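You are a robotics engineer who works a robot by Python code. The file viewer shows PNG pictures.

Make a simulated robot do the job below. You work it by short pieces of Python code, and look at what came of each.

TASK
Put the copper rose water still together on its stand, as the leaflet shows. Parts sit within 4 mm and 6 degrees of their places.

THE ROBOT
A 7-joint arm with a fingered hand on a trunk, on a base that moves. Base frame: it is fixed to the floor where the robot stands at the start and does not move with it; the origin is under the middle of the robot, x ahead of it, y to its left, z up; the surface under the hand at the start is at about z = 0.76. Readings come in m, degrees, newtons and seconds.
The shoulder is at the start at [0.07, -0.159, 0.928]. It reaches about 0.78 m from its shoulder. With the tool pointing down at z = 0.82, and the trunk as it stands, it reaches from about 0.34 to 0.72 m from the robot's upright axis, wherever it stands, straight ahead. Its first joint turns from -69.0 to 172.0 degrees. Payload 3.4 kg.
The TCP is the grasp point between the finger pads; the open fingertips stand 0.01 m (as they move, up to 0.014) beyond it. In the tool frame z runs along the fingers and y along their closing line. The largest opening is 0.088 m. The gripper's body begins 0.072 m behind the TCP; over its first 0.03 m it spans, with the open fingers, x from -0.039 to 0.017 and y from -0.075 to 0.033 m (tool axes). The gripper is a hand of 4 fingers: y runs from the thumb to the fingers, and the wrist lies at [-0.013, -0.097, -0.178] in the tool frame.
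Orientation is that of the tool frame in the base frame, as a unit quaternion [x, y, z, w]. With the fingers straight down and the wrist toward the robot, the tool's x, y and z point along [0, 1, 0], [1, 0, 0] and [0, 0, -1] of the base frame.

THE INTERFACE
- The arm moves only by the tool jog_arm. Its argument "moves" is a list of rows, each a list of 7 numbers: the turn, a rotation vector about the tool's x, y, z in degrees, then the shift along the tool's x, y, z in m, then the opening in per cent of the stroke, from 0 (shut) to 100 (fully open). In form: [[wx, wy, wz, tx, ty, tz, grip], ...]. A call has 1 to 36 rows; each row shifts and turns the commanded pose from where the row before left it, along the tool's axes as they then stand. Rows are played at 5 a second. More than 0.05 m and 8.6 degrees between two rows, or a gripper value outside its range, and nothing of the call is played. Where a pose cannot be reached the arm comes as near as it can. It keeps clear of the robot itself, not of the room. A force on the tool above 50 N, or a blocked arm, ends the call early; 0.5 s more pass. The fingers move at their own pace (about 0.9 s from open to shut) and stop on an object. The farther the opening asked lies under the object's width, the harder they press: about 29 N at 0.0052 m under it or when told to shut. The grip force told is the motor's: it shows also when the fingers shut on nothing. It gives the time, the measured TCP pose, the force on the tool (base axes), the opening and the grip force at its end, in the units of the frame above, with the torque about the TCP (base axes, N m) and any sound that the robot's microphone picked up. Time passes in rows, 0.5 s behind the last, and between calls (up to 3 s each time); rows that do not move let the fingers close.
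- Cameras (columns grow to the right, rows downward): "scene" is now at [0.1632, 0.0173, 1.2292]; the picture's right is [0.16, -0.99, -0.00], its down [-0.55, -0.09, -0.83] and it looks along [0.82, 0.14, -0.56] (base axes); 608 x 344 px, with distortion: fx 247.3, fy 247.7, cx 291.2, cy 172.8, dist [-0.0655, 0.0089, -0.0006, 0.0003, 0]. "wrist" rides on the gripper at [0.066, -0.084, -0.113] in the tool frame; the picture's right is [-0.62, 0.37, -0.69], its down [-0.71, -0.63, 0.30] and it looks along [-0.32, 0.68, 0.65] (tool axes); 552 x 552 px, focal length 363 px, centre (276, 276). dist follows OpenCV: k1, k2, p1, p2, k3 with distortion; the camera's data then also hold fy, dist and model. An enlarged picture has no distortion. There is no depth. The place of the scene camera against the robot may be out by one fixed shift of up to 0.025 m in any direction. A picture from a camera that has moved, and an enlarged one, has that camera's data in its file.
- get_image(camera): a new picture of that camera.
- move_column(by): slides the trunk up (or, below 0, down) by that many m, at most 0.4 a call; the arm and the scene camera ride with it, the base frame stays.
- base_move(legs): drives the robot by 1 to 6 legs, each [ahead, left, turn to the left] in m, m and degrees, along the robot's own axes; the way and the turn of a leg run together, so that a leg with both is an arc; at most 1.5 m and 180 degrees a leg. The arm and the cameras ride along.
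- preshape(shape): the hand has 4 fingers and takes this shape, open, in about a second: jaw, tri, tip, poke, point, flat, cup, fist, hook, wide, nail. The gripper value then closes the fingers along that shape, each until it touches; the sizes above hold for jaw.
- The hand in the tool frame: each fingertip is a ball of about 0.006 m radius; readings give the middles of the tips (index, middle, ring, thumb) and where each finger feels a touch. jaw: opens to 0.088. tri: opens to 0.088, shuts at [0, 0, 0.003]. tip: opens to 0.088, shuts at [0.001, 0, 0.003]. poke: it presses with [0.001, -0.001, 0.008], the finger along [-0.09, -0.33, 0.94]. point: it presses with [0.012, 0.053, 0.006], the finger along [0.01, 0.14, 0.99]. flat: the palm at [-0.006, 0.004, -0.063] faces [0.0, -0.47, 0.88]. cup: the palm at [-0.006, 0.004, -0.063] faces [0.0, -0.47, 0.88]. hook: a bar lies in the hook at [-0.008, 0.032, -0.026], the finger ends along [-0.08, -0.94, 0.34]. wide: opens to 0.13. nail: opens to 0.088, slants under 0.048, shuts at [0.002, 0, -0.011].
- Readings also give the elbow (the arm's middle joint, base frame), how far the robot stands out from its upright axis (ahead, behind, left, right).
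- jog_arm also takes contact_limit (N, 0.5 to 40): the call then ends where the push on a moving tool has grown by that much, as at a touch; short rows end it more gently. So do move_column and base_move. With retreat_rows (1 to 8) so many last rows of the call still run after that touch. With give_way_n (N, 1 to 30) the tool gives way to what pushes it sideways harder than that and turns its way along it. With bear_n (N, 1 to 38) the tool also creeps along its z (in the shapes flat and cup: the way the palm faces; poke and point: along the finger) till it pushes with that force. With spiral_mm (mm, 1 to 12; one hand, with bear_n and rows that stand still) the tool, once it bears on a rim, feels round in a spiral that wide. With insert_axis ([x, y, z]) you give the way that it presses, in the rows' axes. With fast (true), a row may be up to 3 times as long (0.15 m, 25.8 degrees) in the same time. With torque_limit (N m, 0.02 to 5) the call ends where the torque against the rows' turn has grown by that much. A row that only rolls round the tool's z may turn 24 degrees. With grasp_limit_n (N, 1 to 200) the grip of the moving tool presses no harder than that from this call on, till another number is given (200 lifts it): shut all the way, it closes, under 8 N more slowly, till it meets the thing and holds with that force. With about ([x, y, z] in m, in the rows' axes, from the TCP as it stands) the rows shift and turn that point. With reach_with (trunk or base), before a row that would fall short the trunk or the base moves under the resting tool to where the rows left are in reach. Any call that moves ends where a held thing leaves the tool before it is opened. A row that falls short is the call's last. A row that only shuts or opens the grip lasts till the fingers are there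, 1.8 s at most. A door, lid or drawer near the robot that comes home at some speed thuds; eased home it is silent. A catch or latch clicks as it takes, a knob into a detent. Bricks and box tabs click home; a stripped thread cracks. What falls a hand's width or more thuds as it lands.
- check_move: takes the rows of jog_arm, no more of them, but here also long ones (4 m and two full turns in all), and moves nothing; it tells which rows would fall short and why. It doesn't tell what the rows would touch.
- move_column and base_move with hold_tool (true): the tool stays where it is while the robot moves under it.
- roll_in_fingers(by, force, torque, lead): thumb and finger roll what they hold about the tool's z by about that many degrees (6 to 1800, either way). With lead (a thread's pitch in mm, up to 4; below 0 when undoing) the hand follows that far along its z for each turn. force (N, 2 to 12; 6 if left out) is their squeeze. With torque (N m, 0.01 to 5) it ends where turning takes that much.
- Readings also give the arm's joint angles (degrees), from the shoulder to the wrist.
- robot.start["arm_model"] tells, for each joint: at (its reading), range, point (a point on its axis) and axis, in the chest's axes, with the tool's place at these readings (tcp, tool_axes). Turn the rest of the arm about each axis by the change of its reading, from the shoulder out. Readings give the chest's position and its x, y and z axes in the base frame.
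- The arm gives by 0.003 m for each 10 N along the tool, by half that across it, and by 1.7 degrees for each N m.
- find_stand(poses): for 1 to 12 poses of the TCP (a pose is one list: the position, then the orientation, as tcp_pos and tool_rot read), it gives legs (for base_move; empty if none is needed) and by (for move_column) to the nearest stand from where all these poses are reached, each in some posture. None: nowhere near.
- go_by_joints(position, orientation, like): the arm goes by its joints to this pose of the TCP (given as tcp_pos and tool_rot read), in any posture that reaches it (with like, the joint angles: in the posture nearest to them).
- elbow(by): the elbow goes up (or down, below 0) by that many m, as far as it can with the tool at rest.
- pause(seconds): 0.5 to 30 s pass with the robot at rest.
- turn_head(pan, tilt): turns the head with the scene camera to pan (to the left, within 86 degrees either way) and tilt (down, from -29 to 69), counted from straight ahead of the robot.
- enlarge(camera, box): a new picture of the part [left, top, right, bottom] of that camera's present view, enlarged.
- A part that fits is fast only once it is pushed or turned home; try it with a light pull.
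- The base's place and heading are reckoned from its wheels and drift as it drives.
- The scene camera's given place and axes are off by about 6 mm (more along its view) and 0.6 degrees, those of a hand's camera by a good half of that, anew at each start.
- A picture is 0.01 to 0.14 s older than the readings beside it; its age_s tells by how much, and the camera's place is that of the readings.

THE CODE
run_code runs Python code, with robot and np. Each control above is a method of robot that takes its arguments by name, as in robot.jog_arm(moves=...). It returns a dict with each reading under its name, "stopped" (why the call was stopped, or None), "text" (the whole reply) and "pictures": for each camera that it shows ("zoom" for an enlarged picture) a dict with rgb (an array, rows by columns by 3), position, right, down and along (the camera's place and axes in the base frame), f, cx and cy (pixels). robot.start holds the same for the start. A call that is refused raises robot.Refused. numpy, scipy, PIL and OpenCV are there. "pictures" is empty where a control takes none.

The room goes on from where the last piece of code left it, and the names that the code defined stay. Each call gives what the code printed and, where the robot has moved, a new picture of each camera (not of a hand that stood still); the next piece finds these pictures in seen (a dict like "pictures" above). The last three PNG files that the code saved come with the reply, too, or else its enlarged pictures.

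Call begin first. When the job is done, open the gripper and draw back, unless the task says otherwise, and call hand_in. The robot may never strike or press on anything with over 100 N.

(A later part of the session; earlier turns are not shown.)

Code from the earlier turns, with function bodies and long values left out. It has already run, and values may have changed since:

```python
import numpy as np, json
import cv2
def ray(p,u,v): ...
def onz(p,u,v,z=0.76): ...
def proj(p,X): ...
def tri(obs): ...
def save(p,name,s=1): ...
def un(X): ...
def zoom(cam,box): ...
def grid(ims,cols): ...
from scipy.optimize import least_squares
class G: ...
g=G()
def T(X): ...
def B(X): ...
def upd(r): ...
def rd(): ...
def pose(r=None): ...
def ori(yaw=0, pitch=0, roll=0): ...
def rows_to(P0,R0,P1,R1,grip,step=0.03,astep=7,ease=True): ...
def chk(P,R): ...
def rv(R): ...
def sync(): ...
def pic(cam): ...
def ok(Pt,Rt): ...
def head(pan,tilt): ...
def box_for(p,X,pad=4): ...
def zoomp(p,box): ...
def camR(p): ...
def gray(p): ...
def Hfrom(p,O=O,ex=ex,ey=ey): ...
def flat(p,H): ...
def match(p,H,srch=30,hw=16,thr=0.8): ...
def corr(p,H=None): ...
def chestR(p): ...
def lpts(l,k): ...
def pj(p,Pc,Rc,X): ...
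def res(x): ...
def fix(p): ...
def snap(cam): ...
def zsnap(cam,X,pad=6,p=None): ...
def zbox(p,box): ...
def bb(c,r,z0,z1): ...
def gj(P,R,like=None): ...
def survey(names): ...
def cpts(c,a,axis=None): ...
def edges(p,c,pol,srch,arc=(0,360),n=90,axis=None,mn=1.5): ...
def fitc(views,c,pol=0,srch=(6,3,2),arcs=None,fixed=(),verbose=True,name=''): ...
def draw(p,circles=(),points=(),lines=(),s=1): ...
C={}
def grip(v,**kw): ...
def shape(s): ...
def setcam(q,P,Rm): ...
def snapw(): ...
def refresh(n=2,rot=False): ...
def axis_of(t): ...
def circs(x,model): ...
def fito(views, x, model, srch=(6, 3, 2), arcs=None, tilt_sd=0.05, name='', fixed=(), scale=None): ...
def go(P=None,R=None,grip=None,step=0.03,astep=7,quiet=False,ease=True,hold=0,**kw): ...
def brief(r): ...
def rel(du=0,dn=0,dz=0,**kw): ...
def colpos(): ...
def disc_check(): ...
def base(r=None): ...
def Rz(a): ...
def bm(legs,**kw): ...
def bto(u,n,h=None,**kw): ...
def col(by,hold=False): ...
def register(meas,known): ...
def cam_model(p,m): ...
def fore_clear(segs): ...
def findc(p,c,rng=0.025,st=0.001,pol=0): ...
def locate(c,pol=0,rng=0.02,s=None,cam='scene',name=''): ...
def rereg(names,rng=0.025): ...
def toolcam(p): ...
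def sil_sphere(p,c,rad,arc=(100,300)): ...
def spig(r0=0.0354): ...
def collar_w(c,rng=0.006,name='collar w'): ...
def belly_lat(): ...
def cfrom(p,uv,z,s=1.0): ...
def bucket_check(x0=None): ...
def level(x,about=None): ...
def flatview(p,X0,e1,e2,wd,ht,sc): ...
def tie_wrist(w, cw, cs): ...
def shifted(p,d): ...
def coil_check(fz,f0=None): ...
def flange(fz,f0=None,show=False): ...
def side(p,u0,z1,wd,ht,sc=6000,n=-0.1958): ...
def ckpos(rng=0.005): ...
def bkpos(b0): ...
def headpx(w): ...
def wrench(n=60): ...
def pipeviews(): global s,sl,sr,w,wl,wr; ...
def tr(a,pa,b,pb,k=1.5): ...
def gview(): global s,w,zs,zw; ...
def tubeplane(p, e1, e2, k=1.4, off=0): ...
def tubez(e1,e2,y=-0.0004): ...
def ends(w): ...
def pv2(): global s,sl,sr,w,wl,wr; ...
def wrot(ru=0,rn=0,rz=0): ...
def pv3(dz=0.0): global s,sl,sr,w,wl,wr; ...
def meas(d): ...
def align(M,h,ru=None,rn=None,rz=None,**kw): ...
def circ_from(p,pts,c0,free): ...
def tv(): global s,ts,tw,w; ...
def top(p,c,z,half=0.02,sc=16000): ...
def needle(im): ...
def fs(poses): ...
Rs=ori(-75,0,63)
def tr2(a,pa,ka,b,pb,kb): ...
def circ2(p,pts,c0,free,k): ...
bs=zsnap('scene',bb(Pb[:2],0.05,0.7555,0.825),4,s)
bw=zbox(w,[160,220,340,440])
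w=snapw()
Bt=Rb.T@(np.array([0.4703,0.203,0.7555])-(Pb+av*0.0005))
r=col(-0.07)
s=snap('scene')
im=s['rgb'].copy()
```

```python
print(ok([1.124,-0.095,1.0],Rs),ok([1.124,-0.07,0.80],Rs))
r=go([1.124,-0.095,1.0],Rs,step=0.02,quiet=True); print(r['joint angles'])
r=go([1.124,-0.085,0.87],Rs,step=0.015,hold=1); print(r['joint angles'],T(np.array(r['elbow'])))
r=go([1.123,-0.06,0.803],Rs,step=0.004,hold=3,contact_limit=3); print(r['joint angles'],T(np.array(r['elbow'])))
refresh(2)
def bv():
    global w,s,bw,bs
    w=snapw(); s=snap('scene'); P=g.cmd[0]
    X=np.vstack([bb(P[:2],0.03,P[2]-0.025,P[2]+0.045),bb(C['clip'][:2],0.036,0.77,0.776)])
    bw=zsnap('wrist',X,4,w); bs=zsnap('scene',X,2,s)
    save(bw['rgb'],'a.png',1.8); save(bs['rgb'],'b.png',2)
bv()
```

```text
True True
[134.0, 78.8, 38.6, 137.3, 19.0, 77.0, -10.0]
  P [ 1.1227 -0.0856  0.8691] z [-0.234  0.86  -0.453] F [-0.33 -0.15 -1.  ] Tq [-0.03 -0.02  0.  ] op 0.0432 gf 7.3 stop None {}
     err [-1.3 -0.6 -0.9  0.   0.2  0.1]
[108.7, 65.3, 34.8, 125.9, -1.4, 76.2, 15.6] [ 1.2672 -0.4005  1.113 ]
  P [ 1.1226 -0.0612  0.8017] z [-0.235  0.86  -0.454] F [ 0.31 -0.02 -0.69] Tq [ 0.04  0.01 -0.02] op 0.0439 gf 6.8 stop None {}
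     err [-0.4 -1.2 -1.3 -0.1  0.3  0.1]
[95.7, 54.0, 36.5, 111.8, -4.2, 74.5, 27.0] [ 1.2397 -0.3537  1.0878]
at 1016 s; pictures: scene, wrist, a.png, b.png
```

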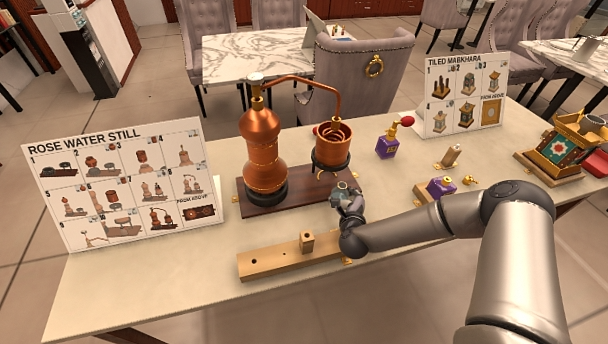

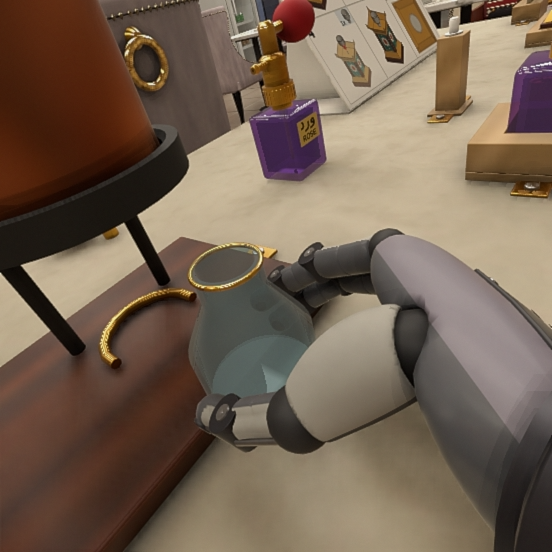

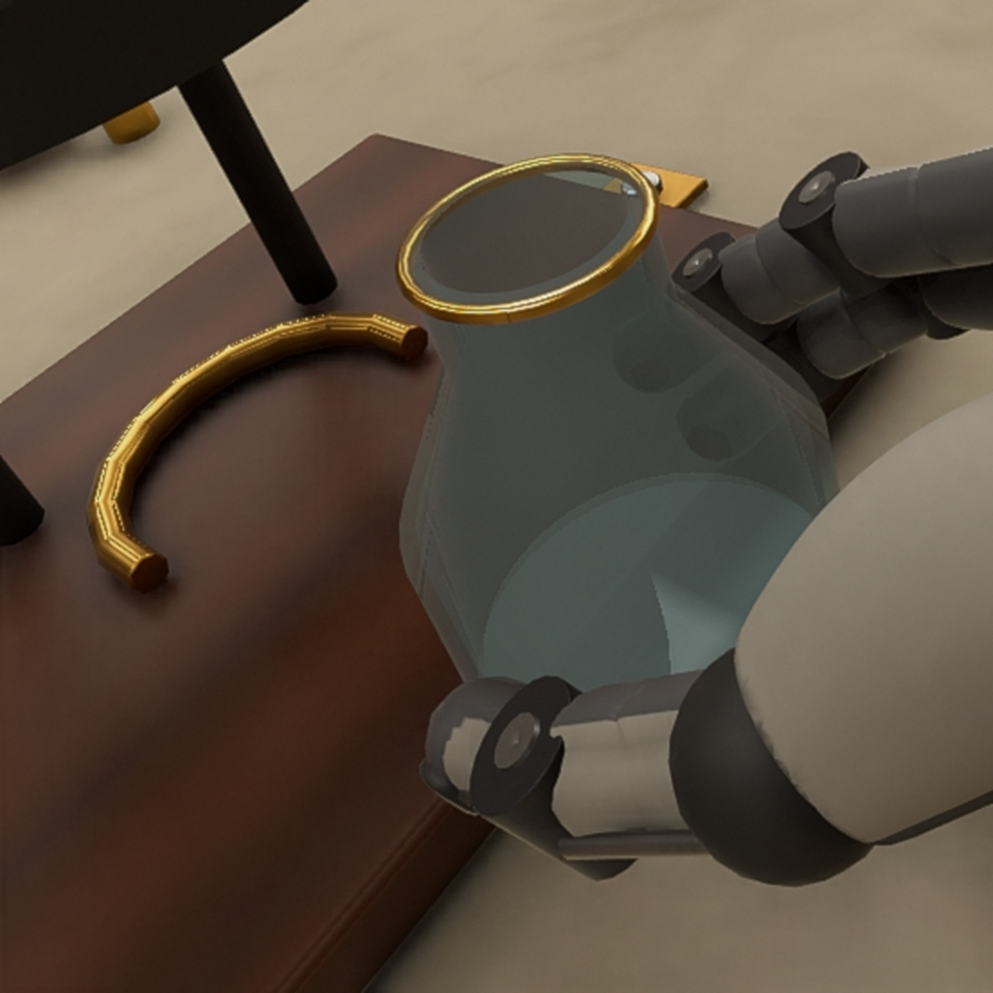

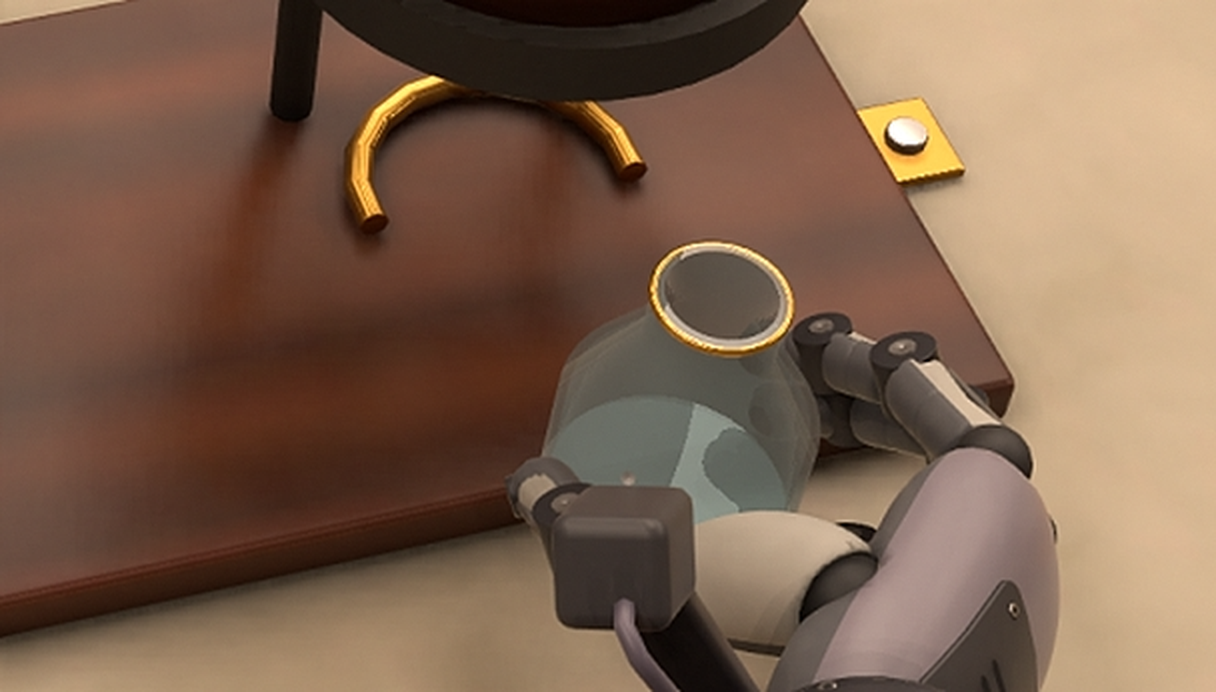

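```python
brief(rd()); print(g.cmd[0])
rw=[(396,268),(420,215),(490,170),(580,153),(640,170),(661,212),(635,265),(570,305),(490,325),(420,308)]
rs=[(648,290),(668,255),(712,240),(765,255),(795,303),(778,342),(735,358),(680,340)]
def circ3(obs,c0,free):
    c0=np.array(c0,float)
    def f(x):
        c=c0.copy(); c[list(free)]=x
        return [np.linalg.norm(onz(p,u/k,v/k,c[2])[:2]-c[:2])-c[3] for p,k,pts in obs for u,v in pts]
    s_=least_squares(f,c0[list(free)],x_scale=0.001); c=c0.copy(); c[list(free)]=s_.x; return c,np.round(np.abs(s_.fun).max()*1000,2)
print('rim both',circ3([(bw,1.8,rw),(bs,2,rs)],[1.123,-0.06,0.845,0.0143],(0,1,2,3)))
print('rim wrist',circ3([(bw,1.8,rw)],[1.123,-0.06,0.845,0.0143],(0,1,2)))
fw=[(483,645),(505,580),(560,522),(630,486),(700,474),(765,487),(810,515)]
fs_=[(552,447),(590,410),(650,395),(715,410),(765,455),(785,500)]
print('floor both',circ3([(bw,1.8,fw),(bs,2,fs_)],[1.123,-0.06,0.783,0.024],(0,1,2,3)))
cwp=[(148,571),(110,530),(112,470),(160,410),(235,358),(330,329),(380,331),(413,342)]
csp=[(373,223),(358,180),(367,135),(400,103),(590,118),(612,140),(632,171)]
print('clip wrist',circ3([(bw,1.8,cwp)],C['clip'],(0,1,3)),'scene',circ3([(bs,2,csp)],C['clip'],(0,1,3)))
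print('expected base',g.cmd[0]+g.cmd[1]@Bt)
```

```text
P [ 1.1225 -0.0613  0.8018] z [-0.235  0.86  -0.454] F [ 0.35 -0.12 -0.45] Tq [-0.01 -0.02 -0.02] op 0.0439 gf 7.3 stop None {}
[ 1.1221 -0.0609  0.8019]
rim both (array([ 1.1228, -0.0632,  0.8458,  0.0144]), np.float64(1.39))
rim wrist (array([ 1.1211, -0.0642,  0.8469,  0.0143]), np.float64(0.7))
floor both (array([ 1.1221, -0.0604,  0.7821,  0.0243]), np.float64(0.94))
clip wrist (array([1.1221, 0.0384, 0.7725, 0.0313]), np.float64(0.62)) scene (array([1.1233, 0.035 , 0.7725, 0.0308]), np.float64(0.4))
expected base [ 1.1214 -0.06    0.779 ]
at 1017 s; pictures: scene, wrist
```

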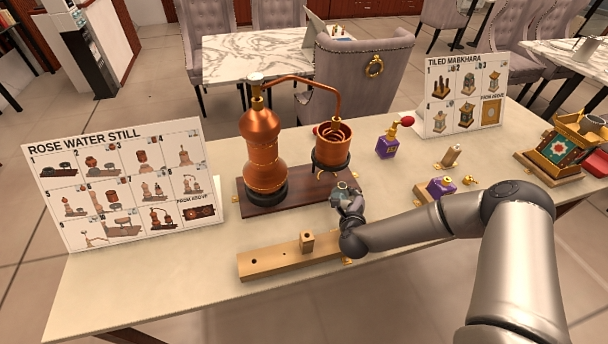

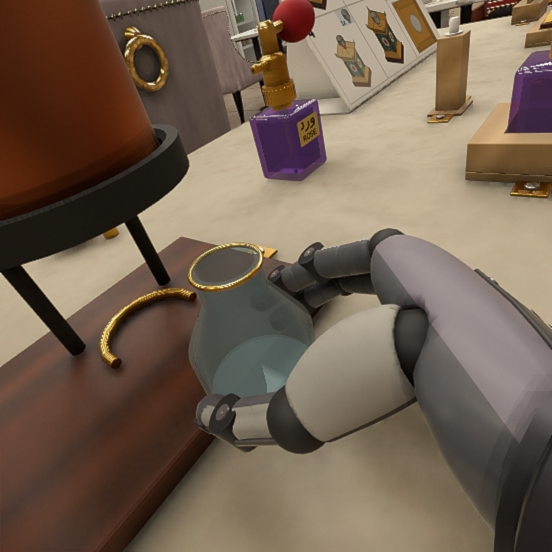

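```python
r=go([1.1232,-0.018,0.8005],Rs,step=0.003,ease=False,hold=2,contact_limit=2.5)
for i in range(8):
    r=rel(dz=-0.0015,step=0.0008,ease=False,hold=4,contact_limit=2.5)
    if r['stopped'] or (g.R@np.array(r['mean force']))[2]>0.6: break
zt=g.cmd[0][2]; print('touch at',zt, r['fingertips'])
bv()
```

```text
P [ 1.1226 -0.0176  0.8015] z [-0.235  0.86  -0.454] F [-0.33  0.59 -0.93] Tq [ 0.05  0.   -0.03] op 0.0439 gf 7.2 stop None {}
     err [-0.6  0.4  1.  -0.1  0.3  0.1]
  P [ 1.1226 -0.0194  0.7997] z [-0.235  0.86  -0.454] F [ 0.03 -0.05 -0.28] Tq [-0.01  0.02  0.03] op 0.0439 gf 6.3 stop None {}
     err [-0.6 -1.4  0.7 -0.1  0.3  0.1]
  P [ 1.122  -0.0172  0.7972] z [-0.235  0.86  -0.454] F [ 0.23  0.21 -0.13] Tq [ 0.02 -0.02 -0.02] op 0.0434 gf 7.2 stop None {}
     err [-1.2  0.8 -0.3 -0.1  0.3  0.1]
  P [ 1.1221 -0.0175  0.796 ] z [-0.235  0.86  -0.454] F [-0.13  0.07 -0.65] Tq [-0.03 -0.02 -0.03] op 0.0434 gf 6.9 stop None {}
     err [-1.1  0.5 -0.  -0.1  0.3  0.1]
  P [ 1.1221 -0.0175  0.7949] z [-0.235  0.86  -0.454] F [ 0.33 -0.05 -0.4 ] Tq [0. 0. 0.] op 0.0431 gf 6.7 stop None {}
     err [-1.1  0.5  0.4 -0.1  0.3  0.1]
  P [ 1.1231 -0.0188  0.7937] z [-0.235  0.86  -0.454] F [-0.1  -0.23 -0.45] Tq [-0.01  0.01  0.02] op 0.0432 gf 7.1 stop None {}
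     err [-0.1 -0.8  0.7 -0.1  0.3  0.1]
  P [ 1.1218 -0.0173  0.7909] z [-0.235  0.86  -0.453] F [-0.17  0.05  1.13] Tq [ 0.05 -0.02  0.  ] op 0.043 gf 6.8 stop None {}
     err [-1.4  0.7 -0.6  0.   0.1  0.2]
touch at 0.7915000000000003 [[0.0085, 0.026, 0.0037], [-0.0077, 0.0272, 0.0023], [-0.0208, -0.0046, -0.0547], [0.0014, -0.0304, 0.0017]]
at 1029 s; pictures: scene, wrist, a.png, b.png
```

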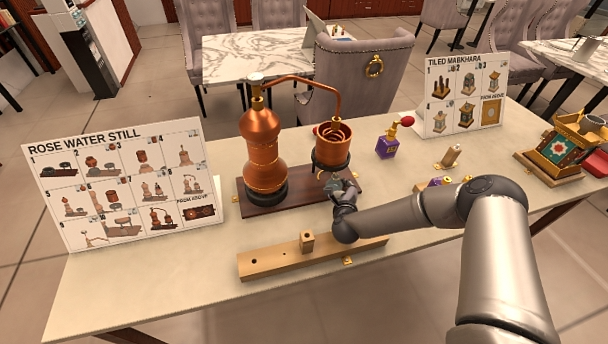

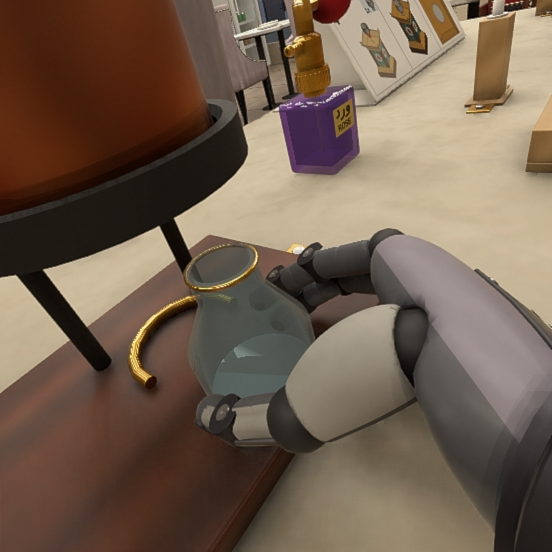

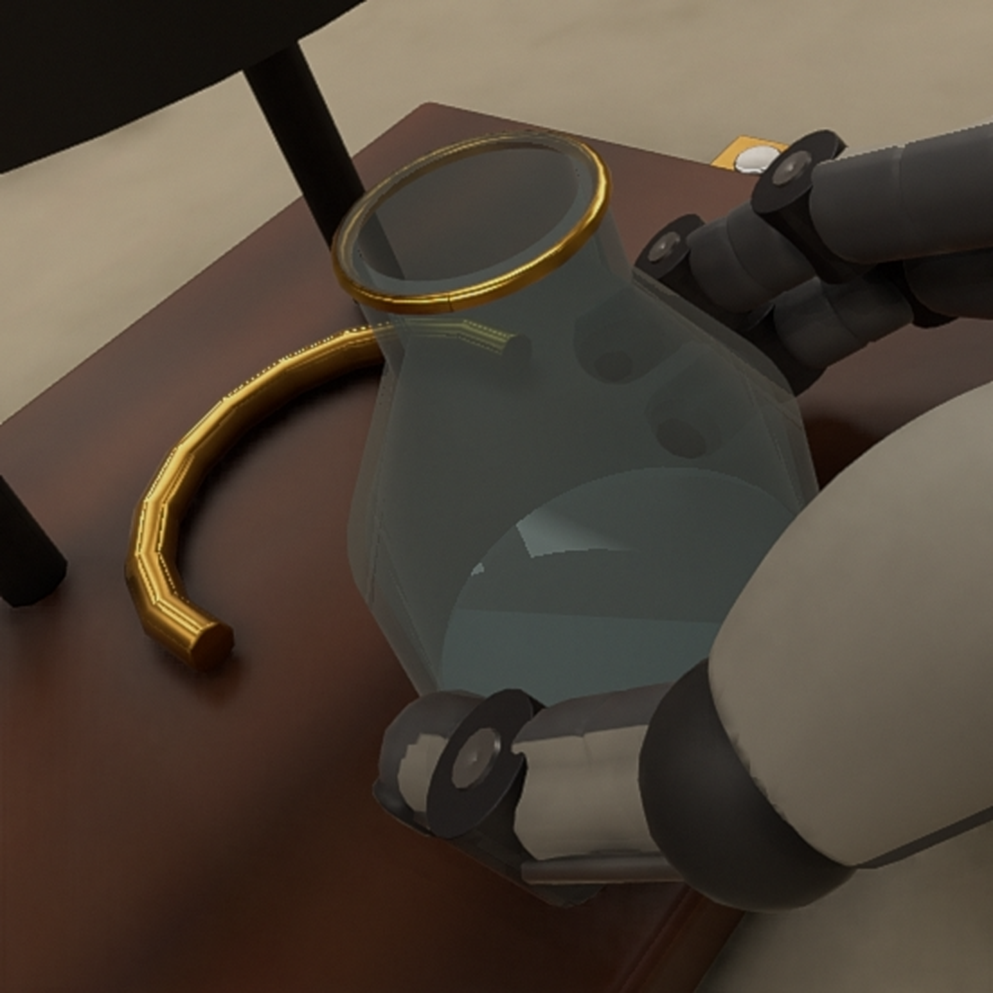

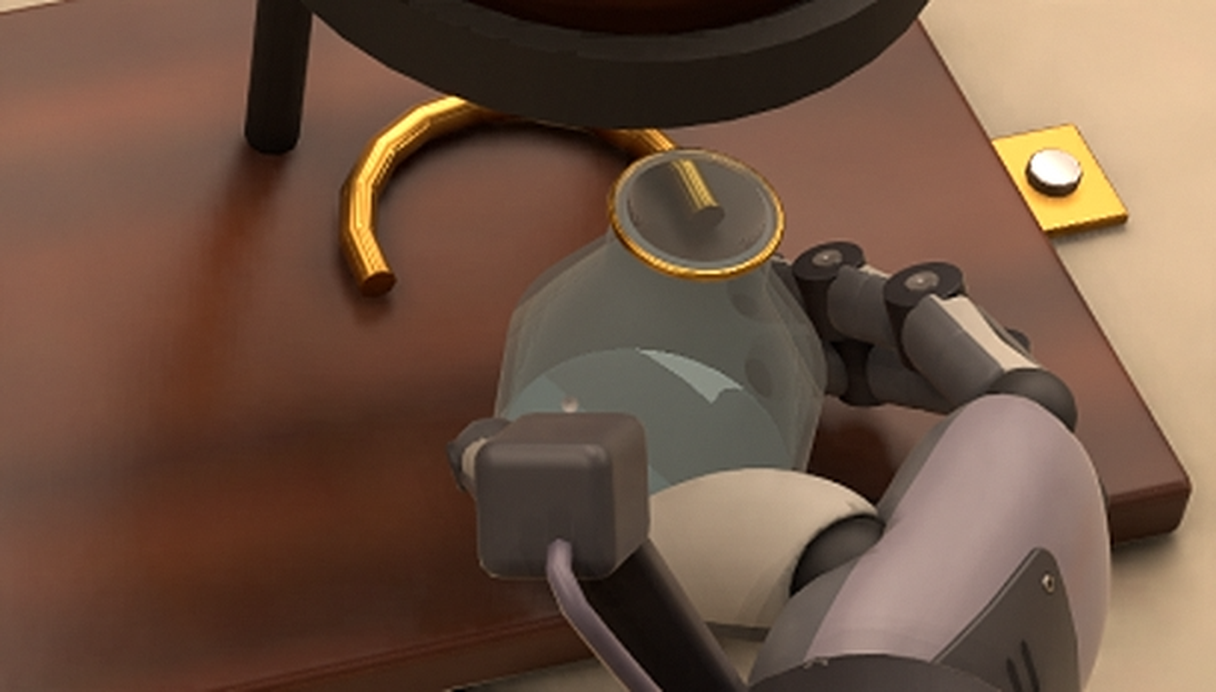

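```python
rs=[(607,200),(630,163),(680,147),(745,163),(786,220),(765,262),(715,281),(645,255)]
cr,e=circ3([(bs,2,rs)],[1.123,-0.018,0.8348,0.0143],(0,1,3)); print('rim scene',cr,e)
fs_=[(510,402),(555,362),(625,347),(690,360),(750,400),(785,460)]
cf,e=circ3([(bs,2,fs_)],[1.123,-0.018,0.7725,0.0243],(0,1)); print('floor scene',cf,e)
csp=[(377,281),(357,235),(366,180),(405,135),(660,150),(686,175),(708,211)]
print('clip scene',circ3([(bs,2,csp)],C['clip'],(0,1,3)))
print(g.cmd[0])
off=(cr[:2]+cf[:2])/2-g.cmd[0][:2]; print('offset',off)
tgt=C['clip'][:2]-off; print('target',tgt)
r=go([g.cmd[0][0],g.cmd[0][1],0.7948],step=0.0015,ease=False,hold=1,quiet=True)
r=go([tgt[0],0.012,0.7948],step=0.002,ease=False,hold=3,contact_limit=2)
bv()
```

```text
rim scene [ 1.1239 -0.0185  0.8348  0.014 ] 0.84
floor scene [ 1.1229 -0.0177  0.7725  0.0243] 0.38
clip scene (array([1.1241, 0.035 , 0.7725, 0.0312]), np.float64(0.2))
[ 1.1232 -0.018   0.7915]
offset [ 0.0002 -0.0001]
target [1.123  0.0343]
  P [1.122  0.0121 0.7937] z [-0.235  0.86  -0.454] F [-0.    0.1  -0.43] Tq [ 0.02 -0.    0.  ] op 0.0434 gf 7.4 stop None {}
     err [-1.   0.1 -1.1 -0.1  0.3  0.1]
at 1034 s; pictures: scene, wrist, a.png, b.png
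```

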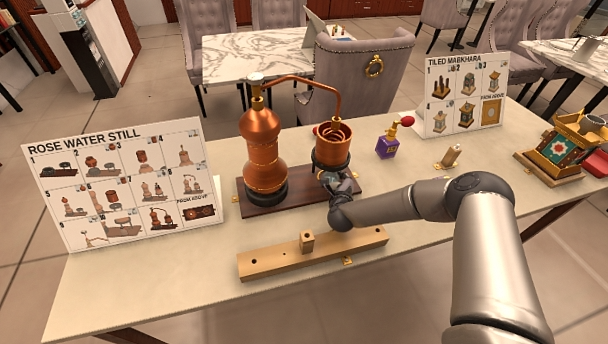

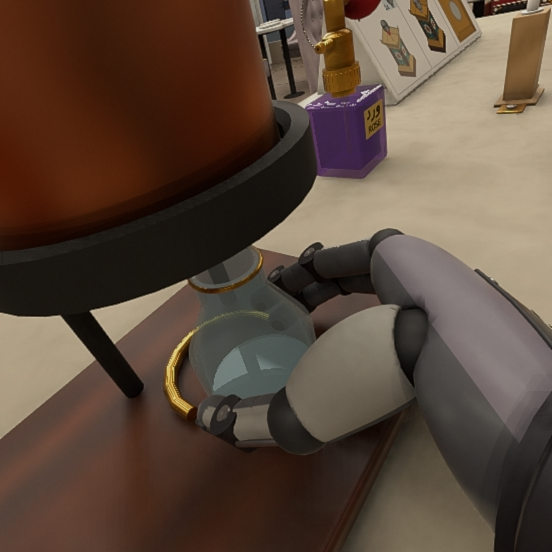

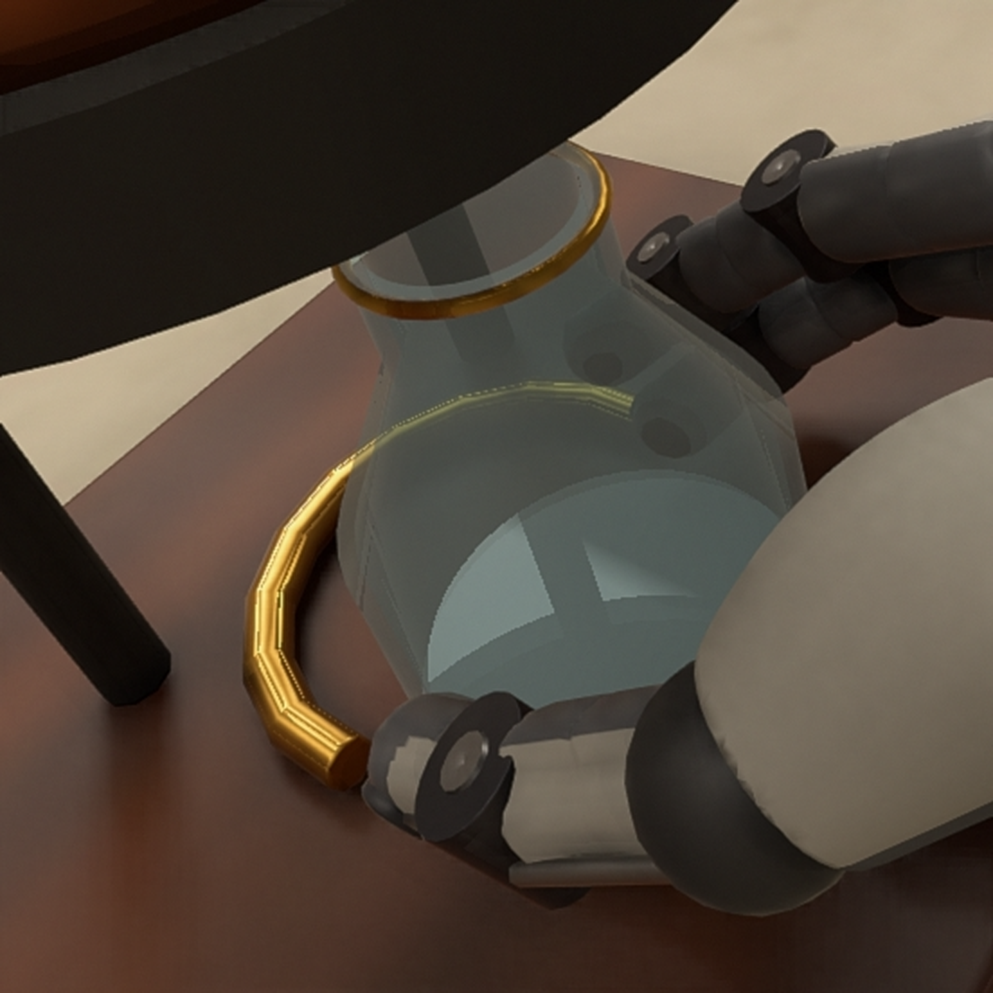

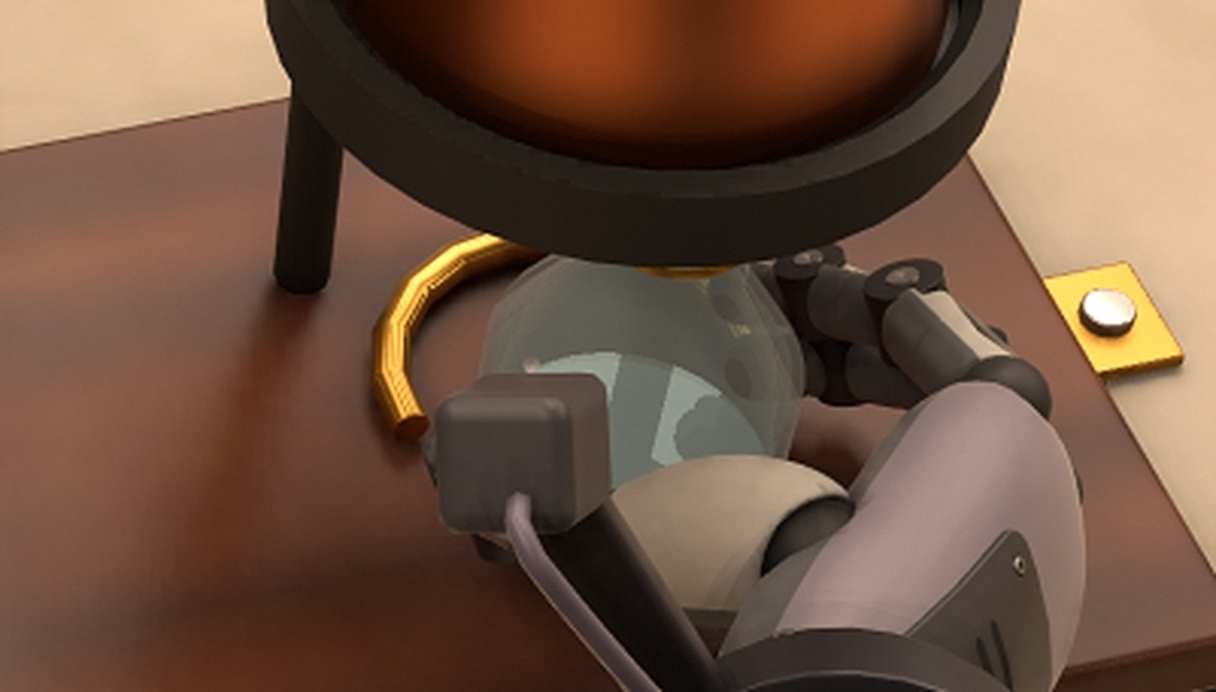

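```python
r=go([1.1238,0.026,0.7948],step=0.0015,ease=False,hold=3,contact_limit=2)
if not r['stopped']:
    r=go([1.1238,0.0345,0.7948],step=0.001,ease=False,hold=4,contact_limit=1.5)
print(r['fingertips'])
bv()
```

```text
P [1.1221 0.0259 0.7962] z [-0.235  0.86  -0.453] F [ 0.12 -0.35 -0.2 ] Tq [-0.   -0.01  0.  ] op 0.0434 gf 6.6 stop None {}
     err [-1.7 -0.1  1.4  0.   0.1  0.2]
  P [1.1229 0.0327 0.7933] z [-0.235  0.86  -0.453] F [-0.39  0.67 -0.4 ] Tq [-0.02 -0.01  0.01] op 0.0434 gf 6.6 stop stopped in row 10: contact {}
     err [-0.9  0.  -1.5  0.   0.1  0.2]
[[0.0071, 0.026, 0.0032], [-0.0073, 0.0272, 0.0027], [-0.0208, -0.0046, -0.0547], [-0.0008, -0.0306, 0.0019]]
at 1039 s; pictures: scene, wrist, a.png, b.png
```

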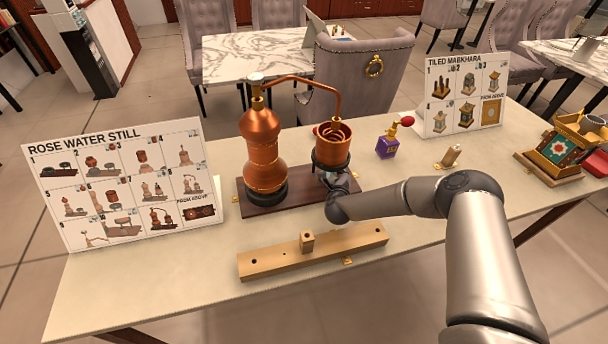

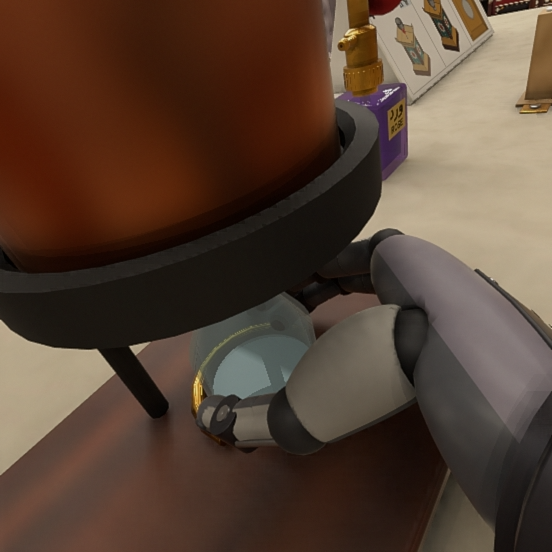

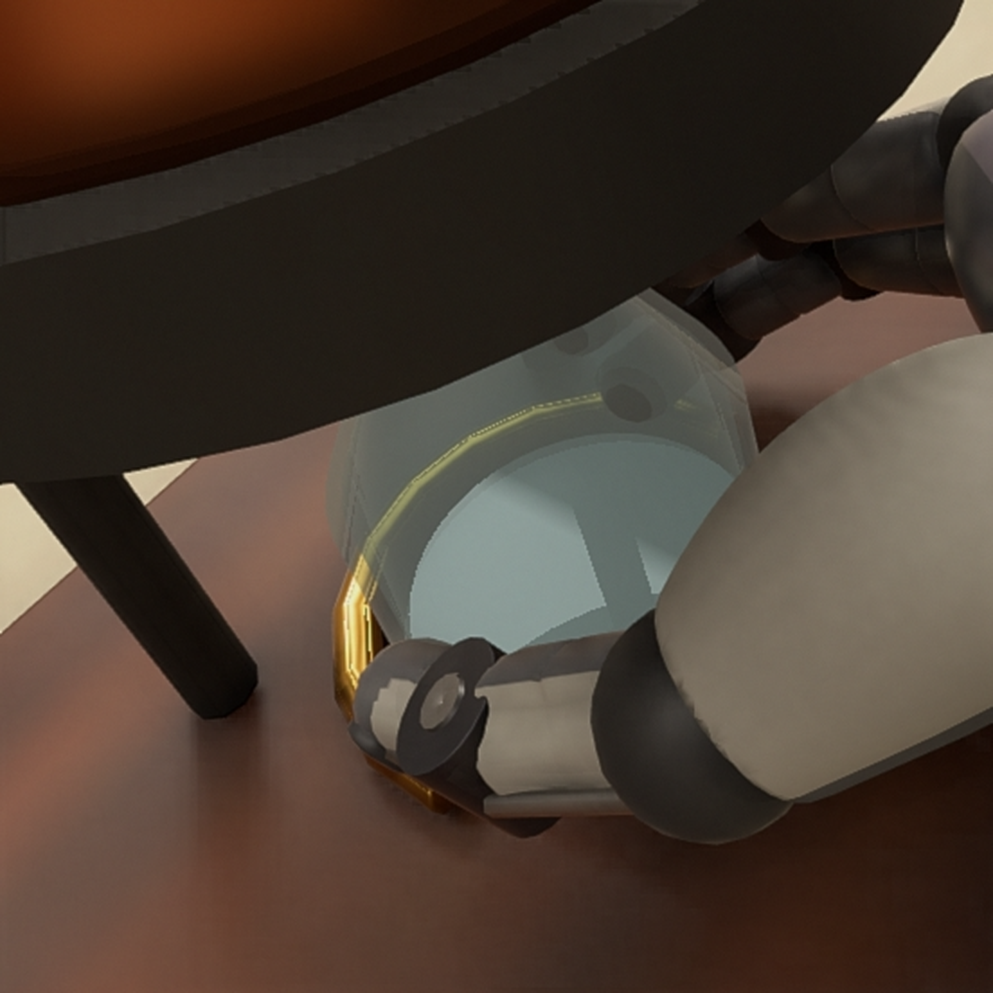

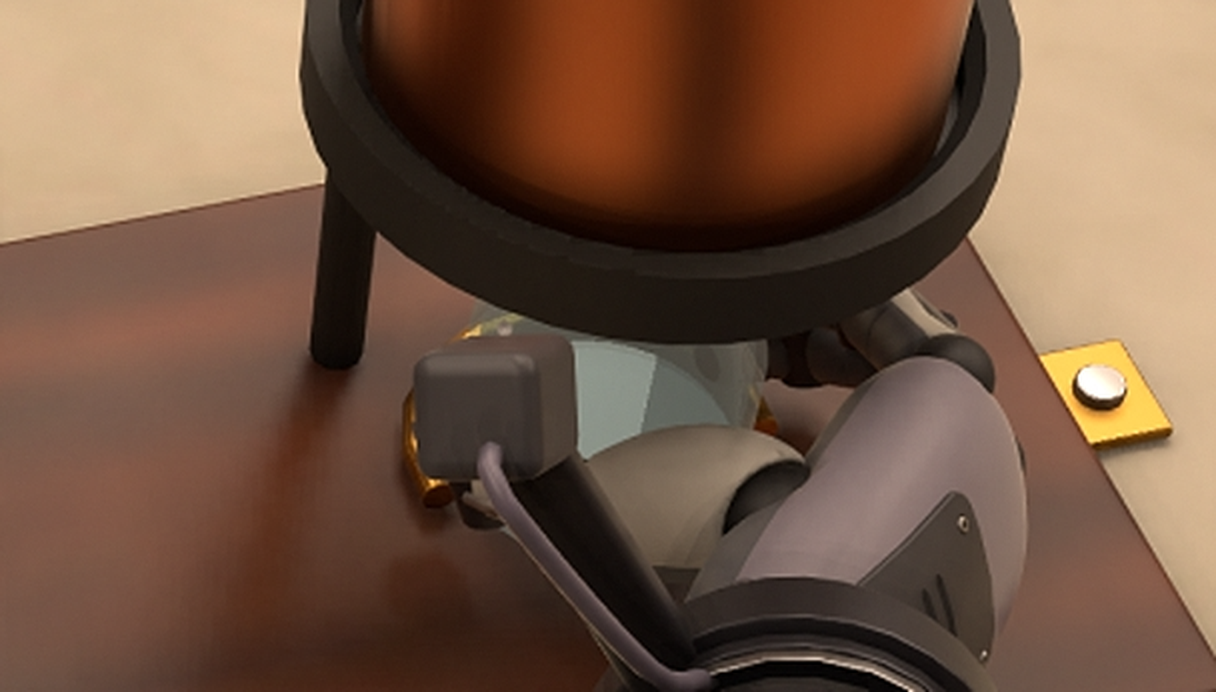

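```python
print(g.cmd[0]); r=go(hold=6,quiet=False)
fw=[(410,610),(425,550),(470,492),(540,452),(620,434),(690,442),(740,465)]
cwp=[(356,680),(354,610),(376,548),(422,490),(478,445),(542,415),(598,406),(690,412)]
print('floor',circ3([(bw,1.8,fw)],[1.123,0.033,0.7745,0.0243],(0,1)),circ3([(bw,1.8,fw)],[1.123,0.033,0.7745,0.0243],(0,1,3)))
print('clip',circ3([(bw,1.8,cwp)],C['clip'],(0,1)),circ3([(bw,1.8,cwp)],C['clip'],(0,1,3)))
print('leg',onz(bw,222/1.8,683/1.8,0.7695))
```

```text
[1.1238 0.0327 0.7948]
  P [1.1233 0.0324 0.7934] z [-0.235  0.86  -0.453] F [-0.37  0.11  0.29] Tq [0.   0.   0.03] op 0.0434 gf 7.7 stop None {}
     err [-0.5 -0.3 -1.4  0.   0.1  0.2]
floor (array([1.1247, 0.0337, 0.7745, 0.0243]), np.float64(1.61)) (array([1.1234, 0.0318, 0.7745, 0.0261]), np.float64(0.56))
clip (array([1.1239, 0.037 , 0.7725, 0.031 ]), np.float64(0.8)) (array([1.1236, 0.0357, 0.7725, 0.0321]), np.float64(0.33))
leg [1.0865 0.0723 0.7695]
at 1041 s; pictures: scene, wrist
```

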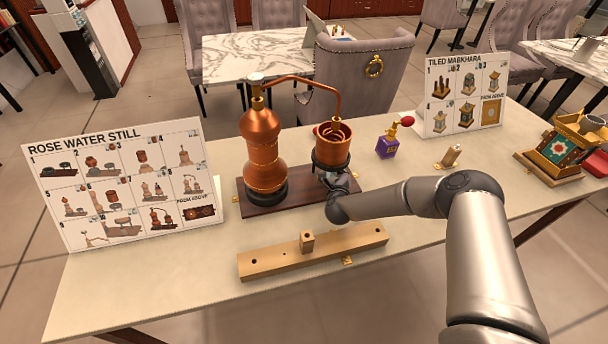

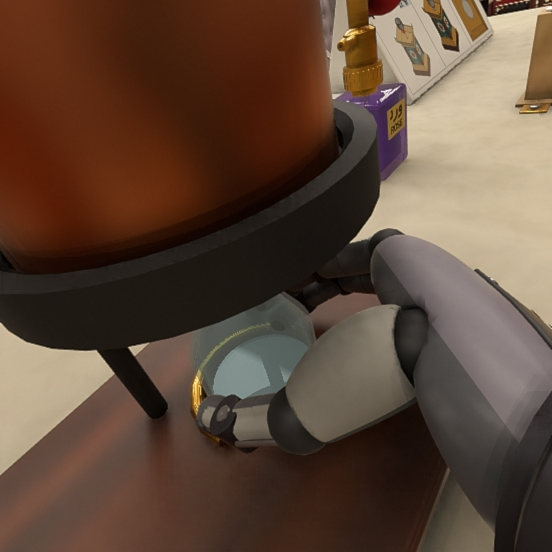

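```python
r=go([1.1235,0.0350,0.7952],step=0.0008,ease=False,hold=5,contact_limit=3)
for i in range(4):
    r=rel(dz=-0.001,step=0.0007,ease=False,hold=5,contact_limit=3)
    if r['stopped'] or (g.R@np.array(r['mean force']))[2]>0.7: break
print(g.cmd[0],r['fingertips'])
bv()
```

```text
P [1.1228 0.0347 0.7947] z [-0.232  0.86  -0.454] F [-0.05 -0.78  1.06] Tq [ 0.02 -0.01 -0.04] op 0.0435 gf 6.8 stop None {}
     err [-0.7 -0.3 -0.5 -0.1  0.1  0. ]
  P [1.1226 0.035  0.7945] z [-0.231  0.861 -0.454] F [ 0.   -0.41  2.32] Tq [ 0.01 -0.08 -0.02] op 0.0433 gf 6.7 stop None {}
     err [-0.9 -0.   0.3  0.   0.1 -0. ]
[1.1235 0.035  0.7942] [[0.0077, 0.0269, 0.0037], [-0.0079, 0.0268, 0.003], [-0.0208, -0.0046, -0.0547], [0.0012, -0.0309, 0.0028]]
at 1044 s; pictures: scene, wrist, a.png, b.png
```

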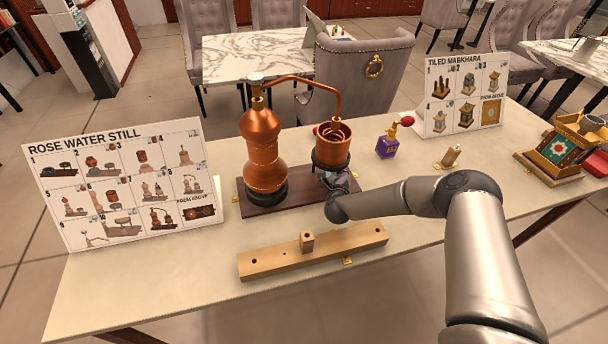

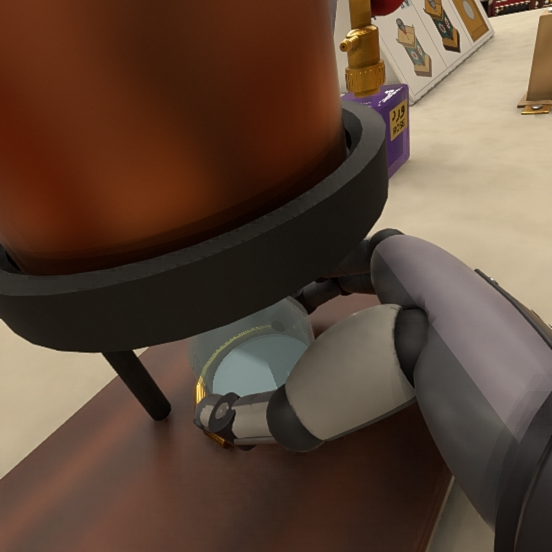

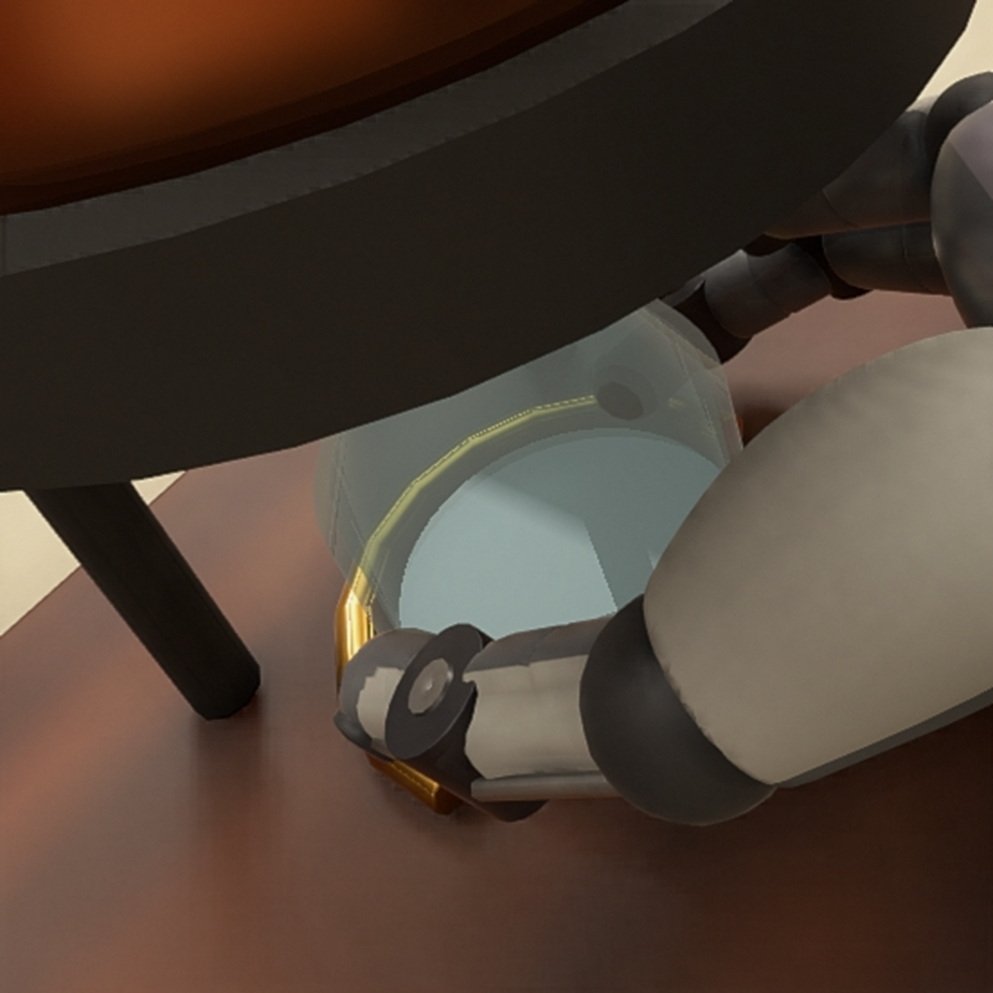

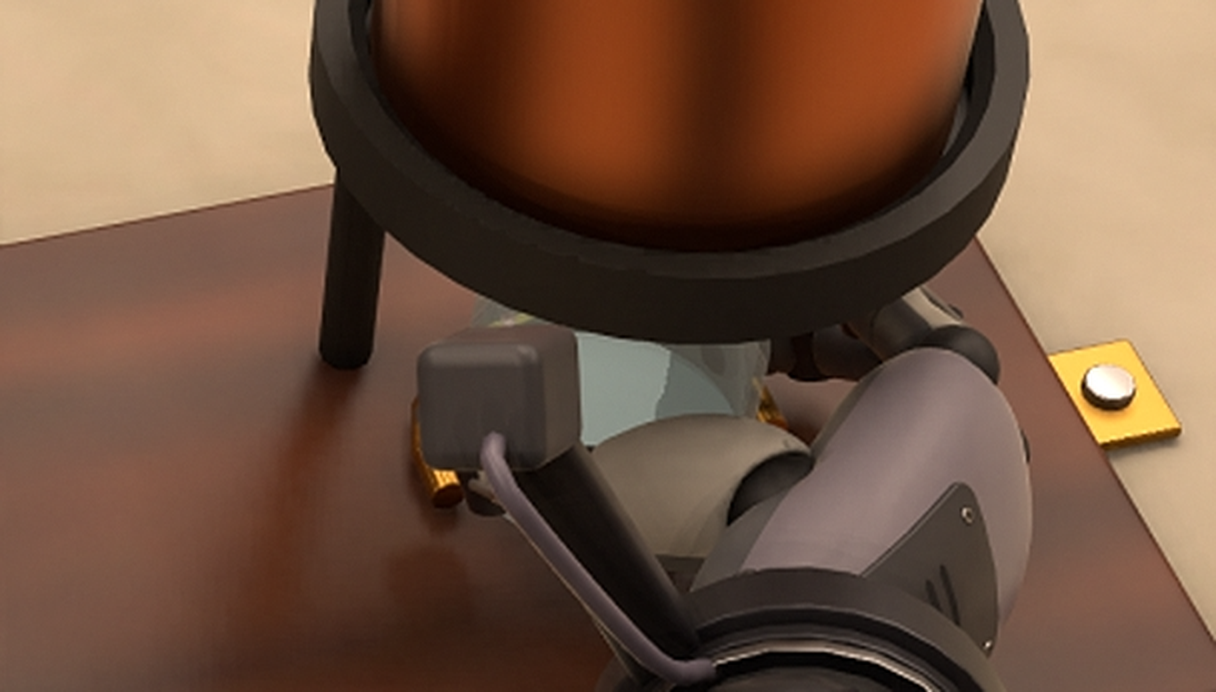

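```python
r=rel(dz=0.0006,step=0.001,ease=False,hold=2)
r=grip(0,grasp_limit_n=2); r=go(hold=3)
r=go(grip=58,hold=2); print(r['fingertips'])
r=go(grip=72,hold=3); print(r['fingertips'], r['text'][:300])
bv()
```

```text
P [1.1226 0.035  0.7944] z [-0.231  0.861 -0.454] F [ 0.08 -0.62  2.38] Tq [ 0.02 -0.02 -0.02] op 0.0437 gf 7.1 stop None {}
     err [-0.9 -0.  -0.4  0.   0.1 -0. ]
  P [1.1225 0.0352 0.7953] z [-0.234  0.86  -0.454] F [-0.87 -0.5   1.58] Tq [-0.03 -0.04 -0.02] op 0.0458 gf 2.0 stop None {}
     err [-1.   0.2  0.5 -0.   0.2  0.1]
  P [1.1226 0.0352 0.7948] z [-0.232  0.86  -0.454] F [-0.48 -0.19  0.92] Tq [0.02 0.04 0.  ] op 0.0506 gf 0.0 stop None {}
     err [-0.9  0.2 -0.  -0.1  0.1  0. ]
[[0.0069, 0.0295, 0.004], [-0.0072, 0.031, 0.0027], [-0.0206, -0.0044, -0.0506], [0.0002, -0.0331, 0.0025]]
  P [1.1224 0.0352 0.7949] z [-0.235  0.86  -0.454] F [ 0.07 -0.13  0.  ] Tq [-0.02 -0.02  0.03] op 0.0643 gf 0.0 stop None {}
     err [-1.1  0.2  0.1 -0.1  0.3  0.1]
[[0.0064, 0.0382, 0.0022], [-0.0064, 0.0371, 0.003], [-0.021, -0.0062, -0.0466], [-0.0003, -0.0383, 0.0027]] t: 1049.3
tcp_pos: [1.123, 0.2474, 0.7949]
tool_rot: [0.461, 0.717, 0.28, -0.441]
force: [-0.2, 0.1, 0.3]
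mean force: [0.09, -0.12, 0.0]
ft_torque: [-0.02, -0.02, 0.03]
opening: 0.0643
grasp_force: 0.0
shape: tri
fingertips: [[0.0064, 0.0382, 0.0022], [-0.0064, 0.0371, 0.003], [-0.021, -0.0062, -0.0
at 1049 s; pictures: scene, wrist, a.png, b.png
```

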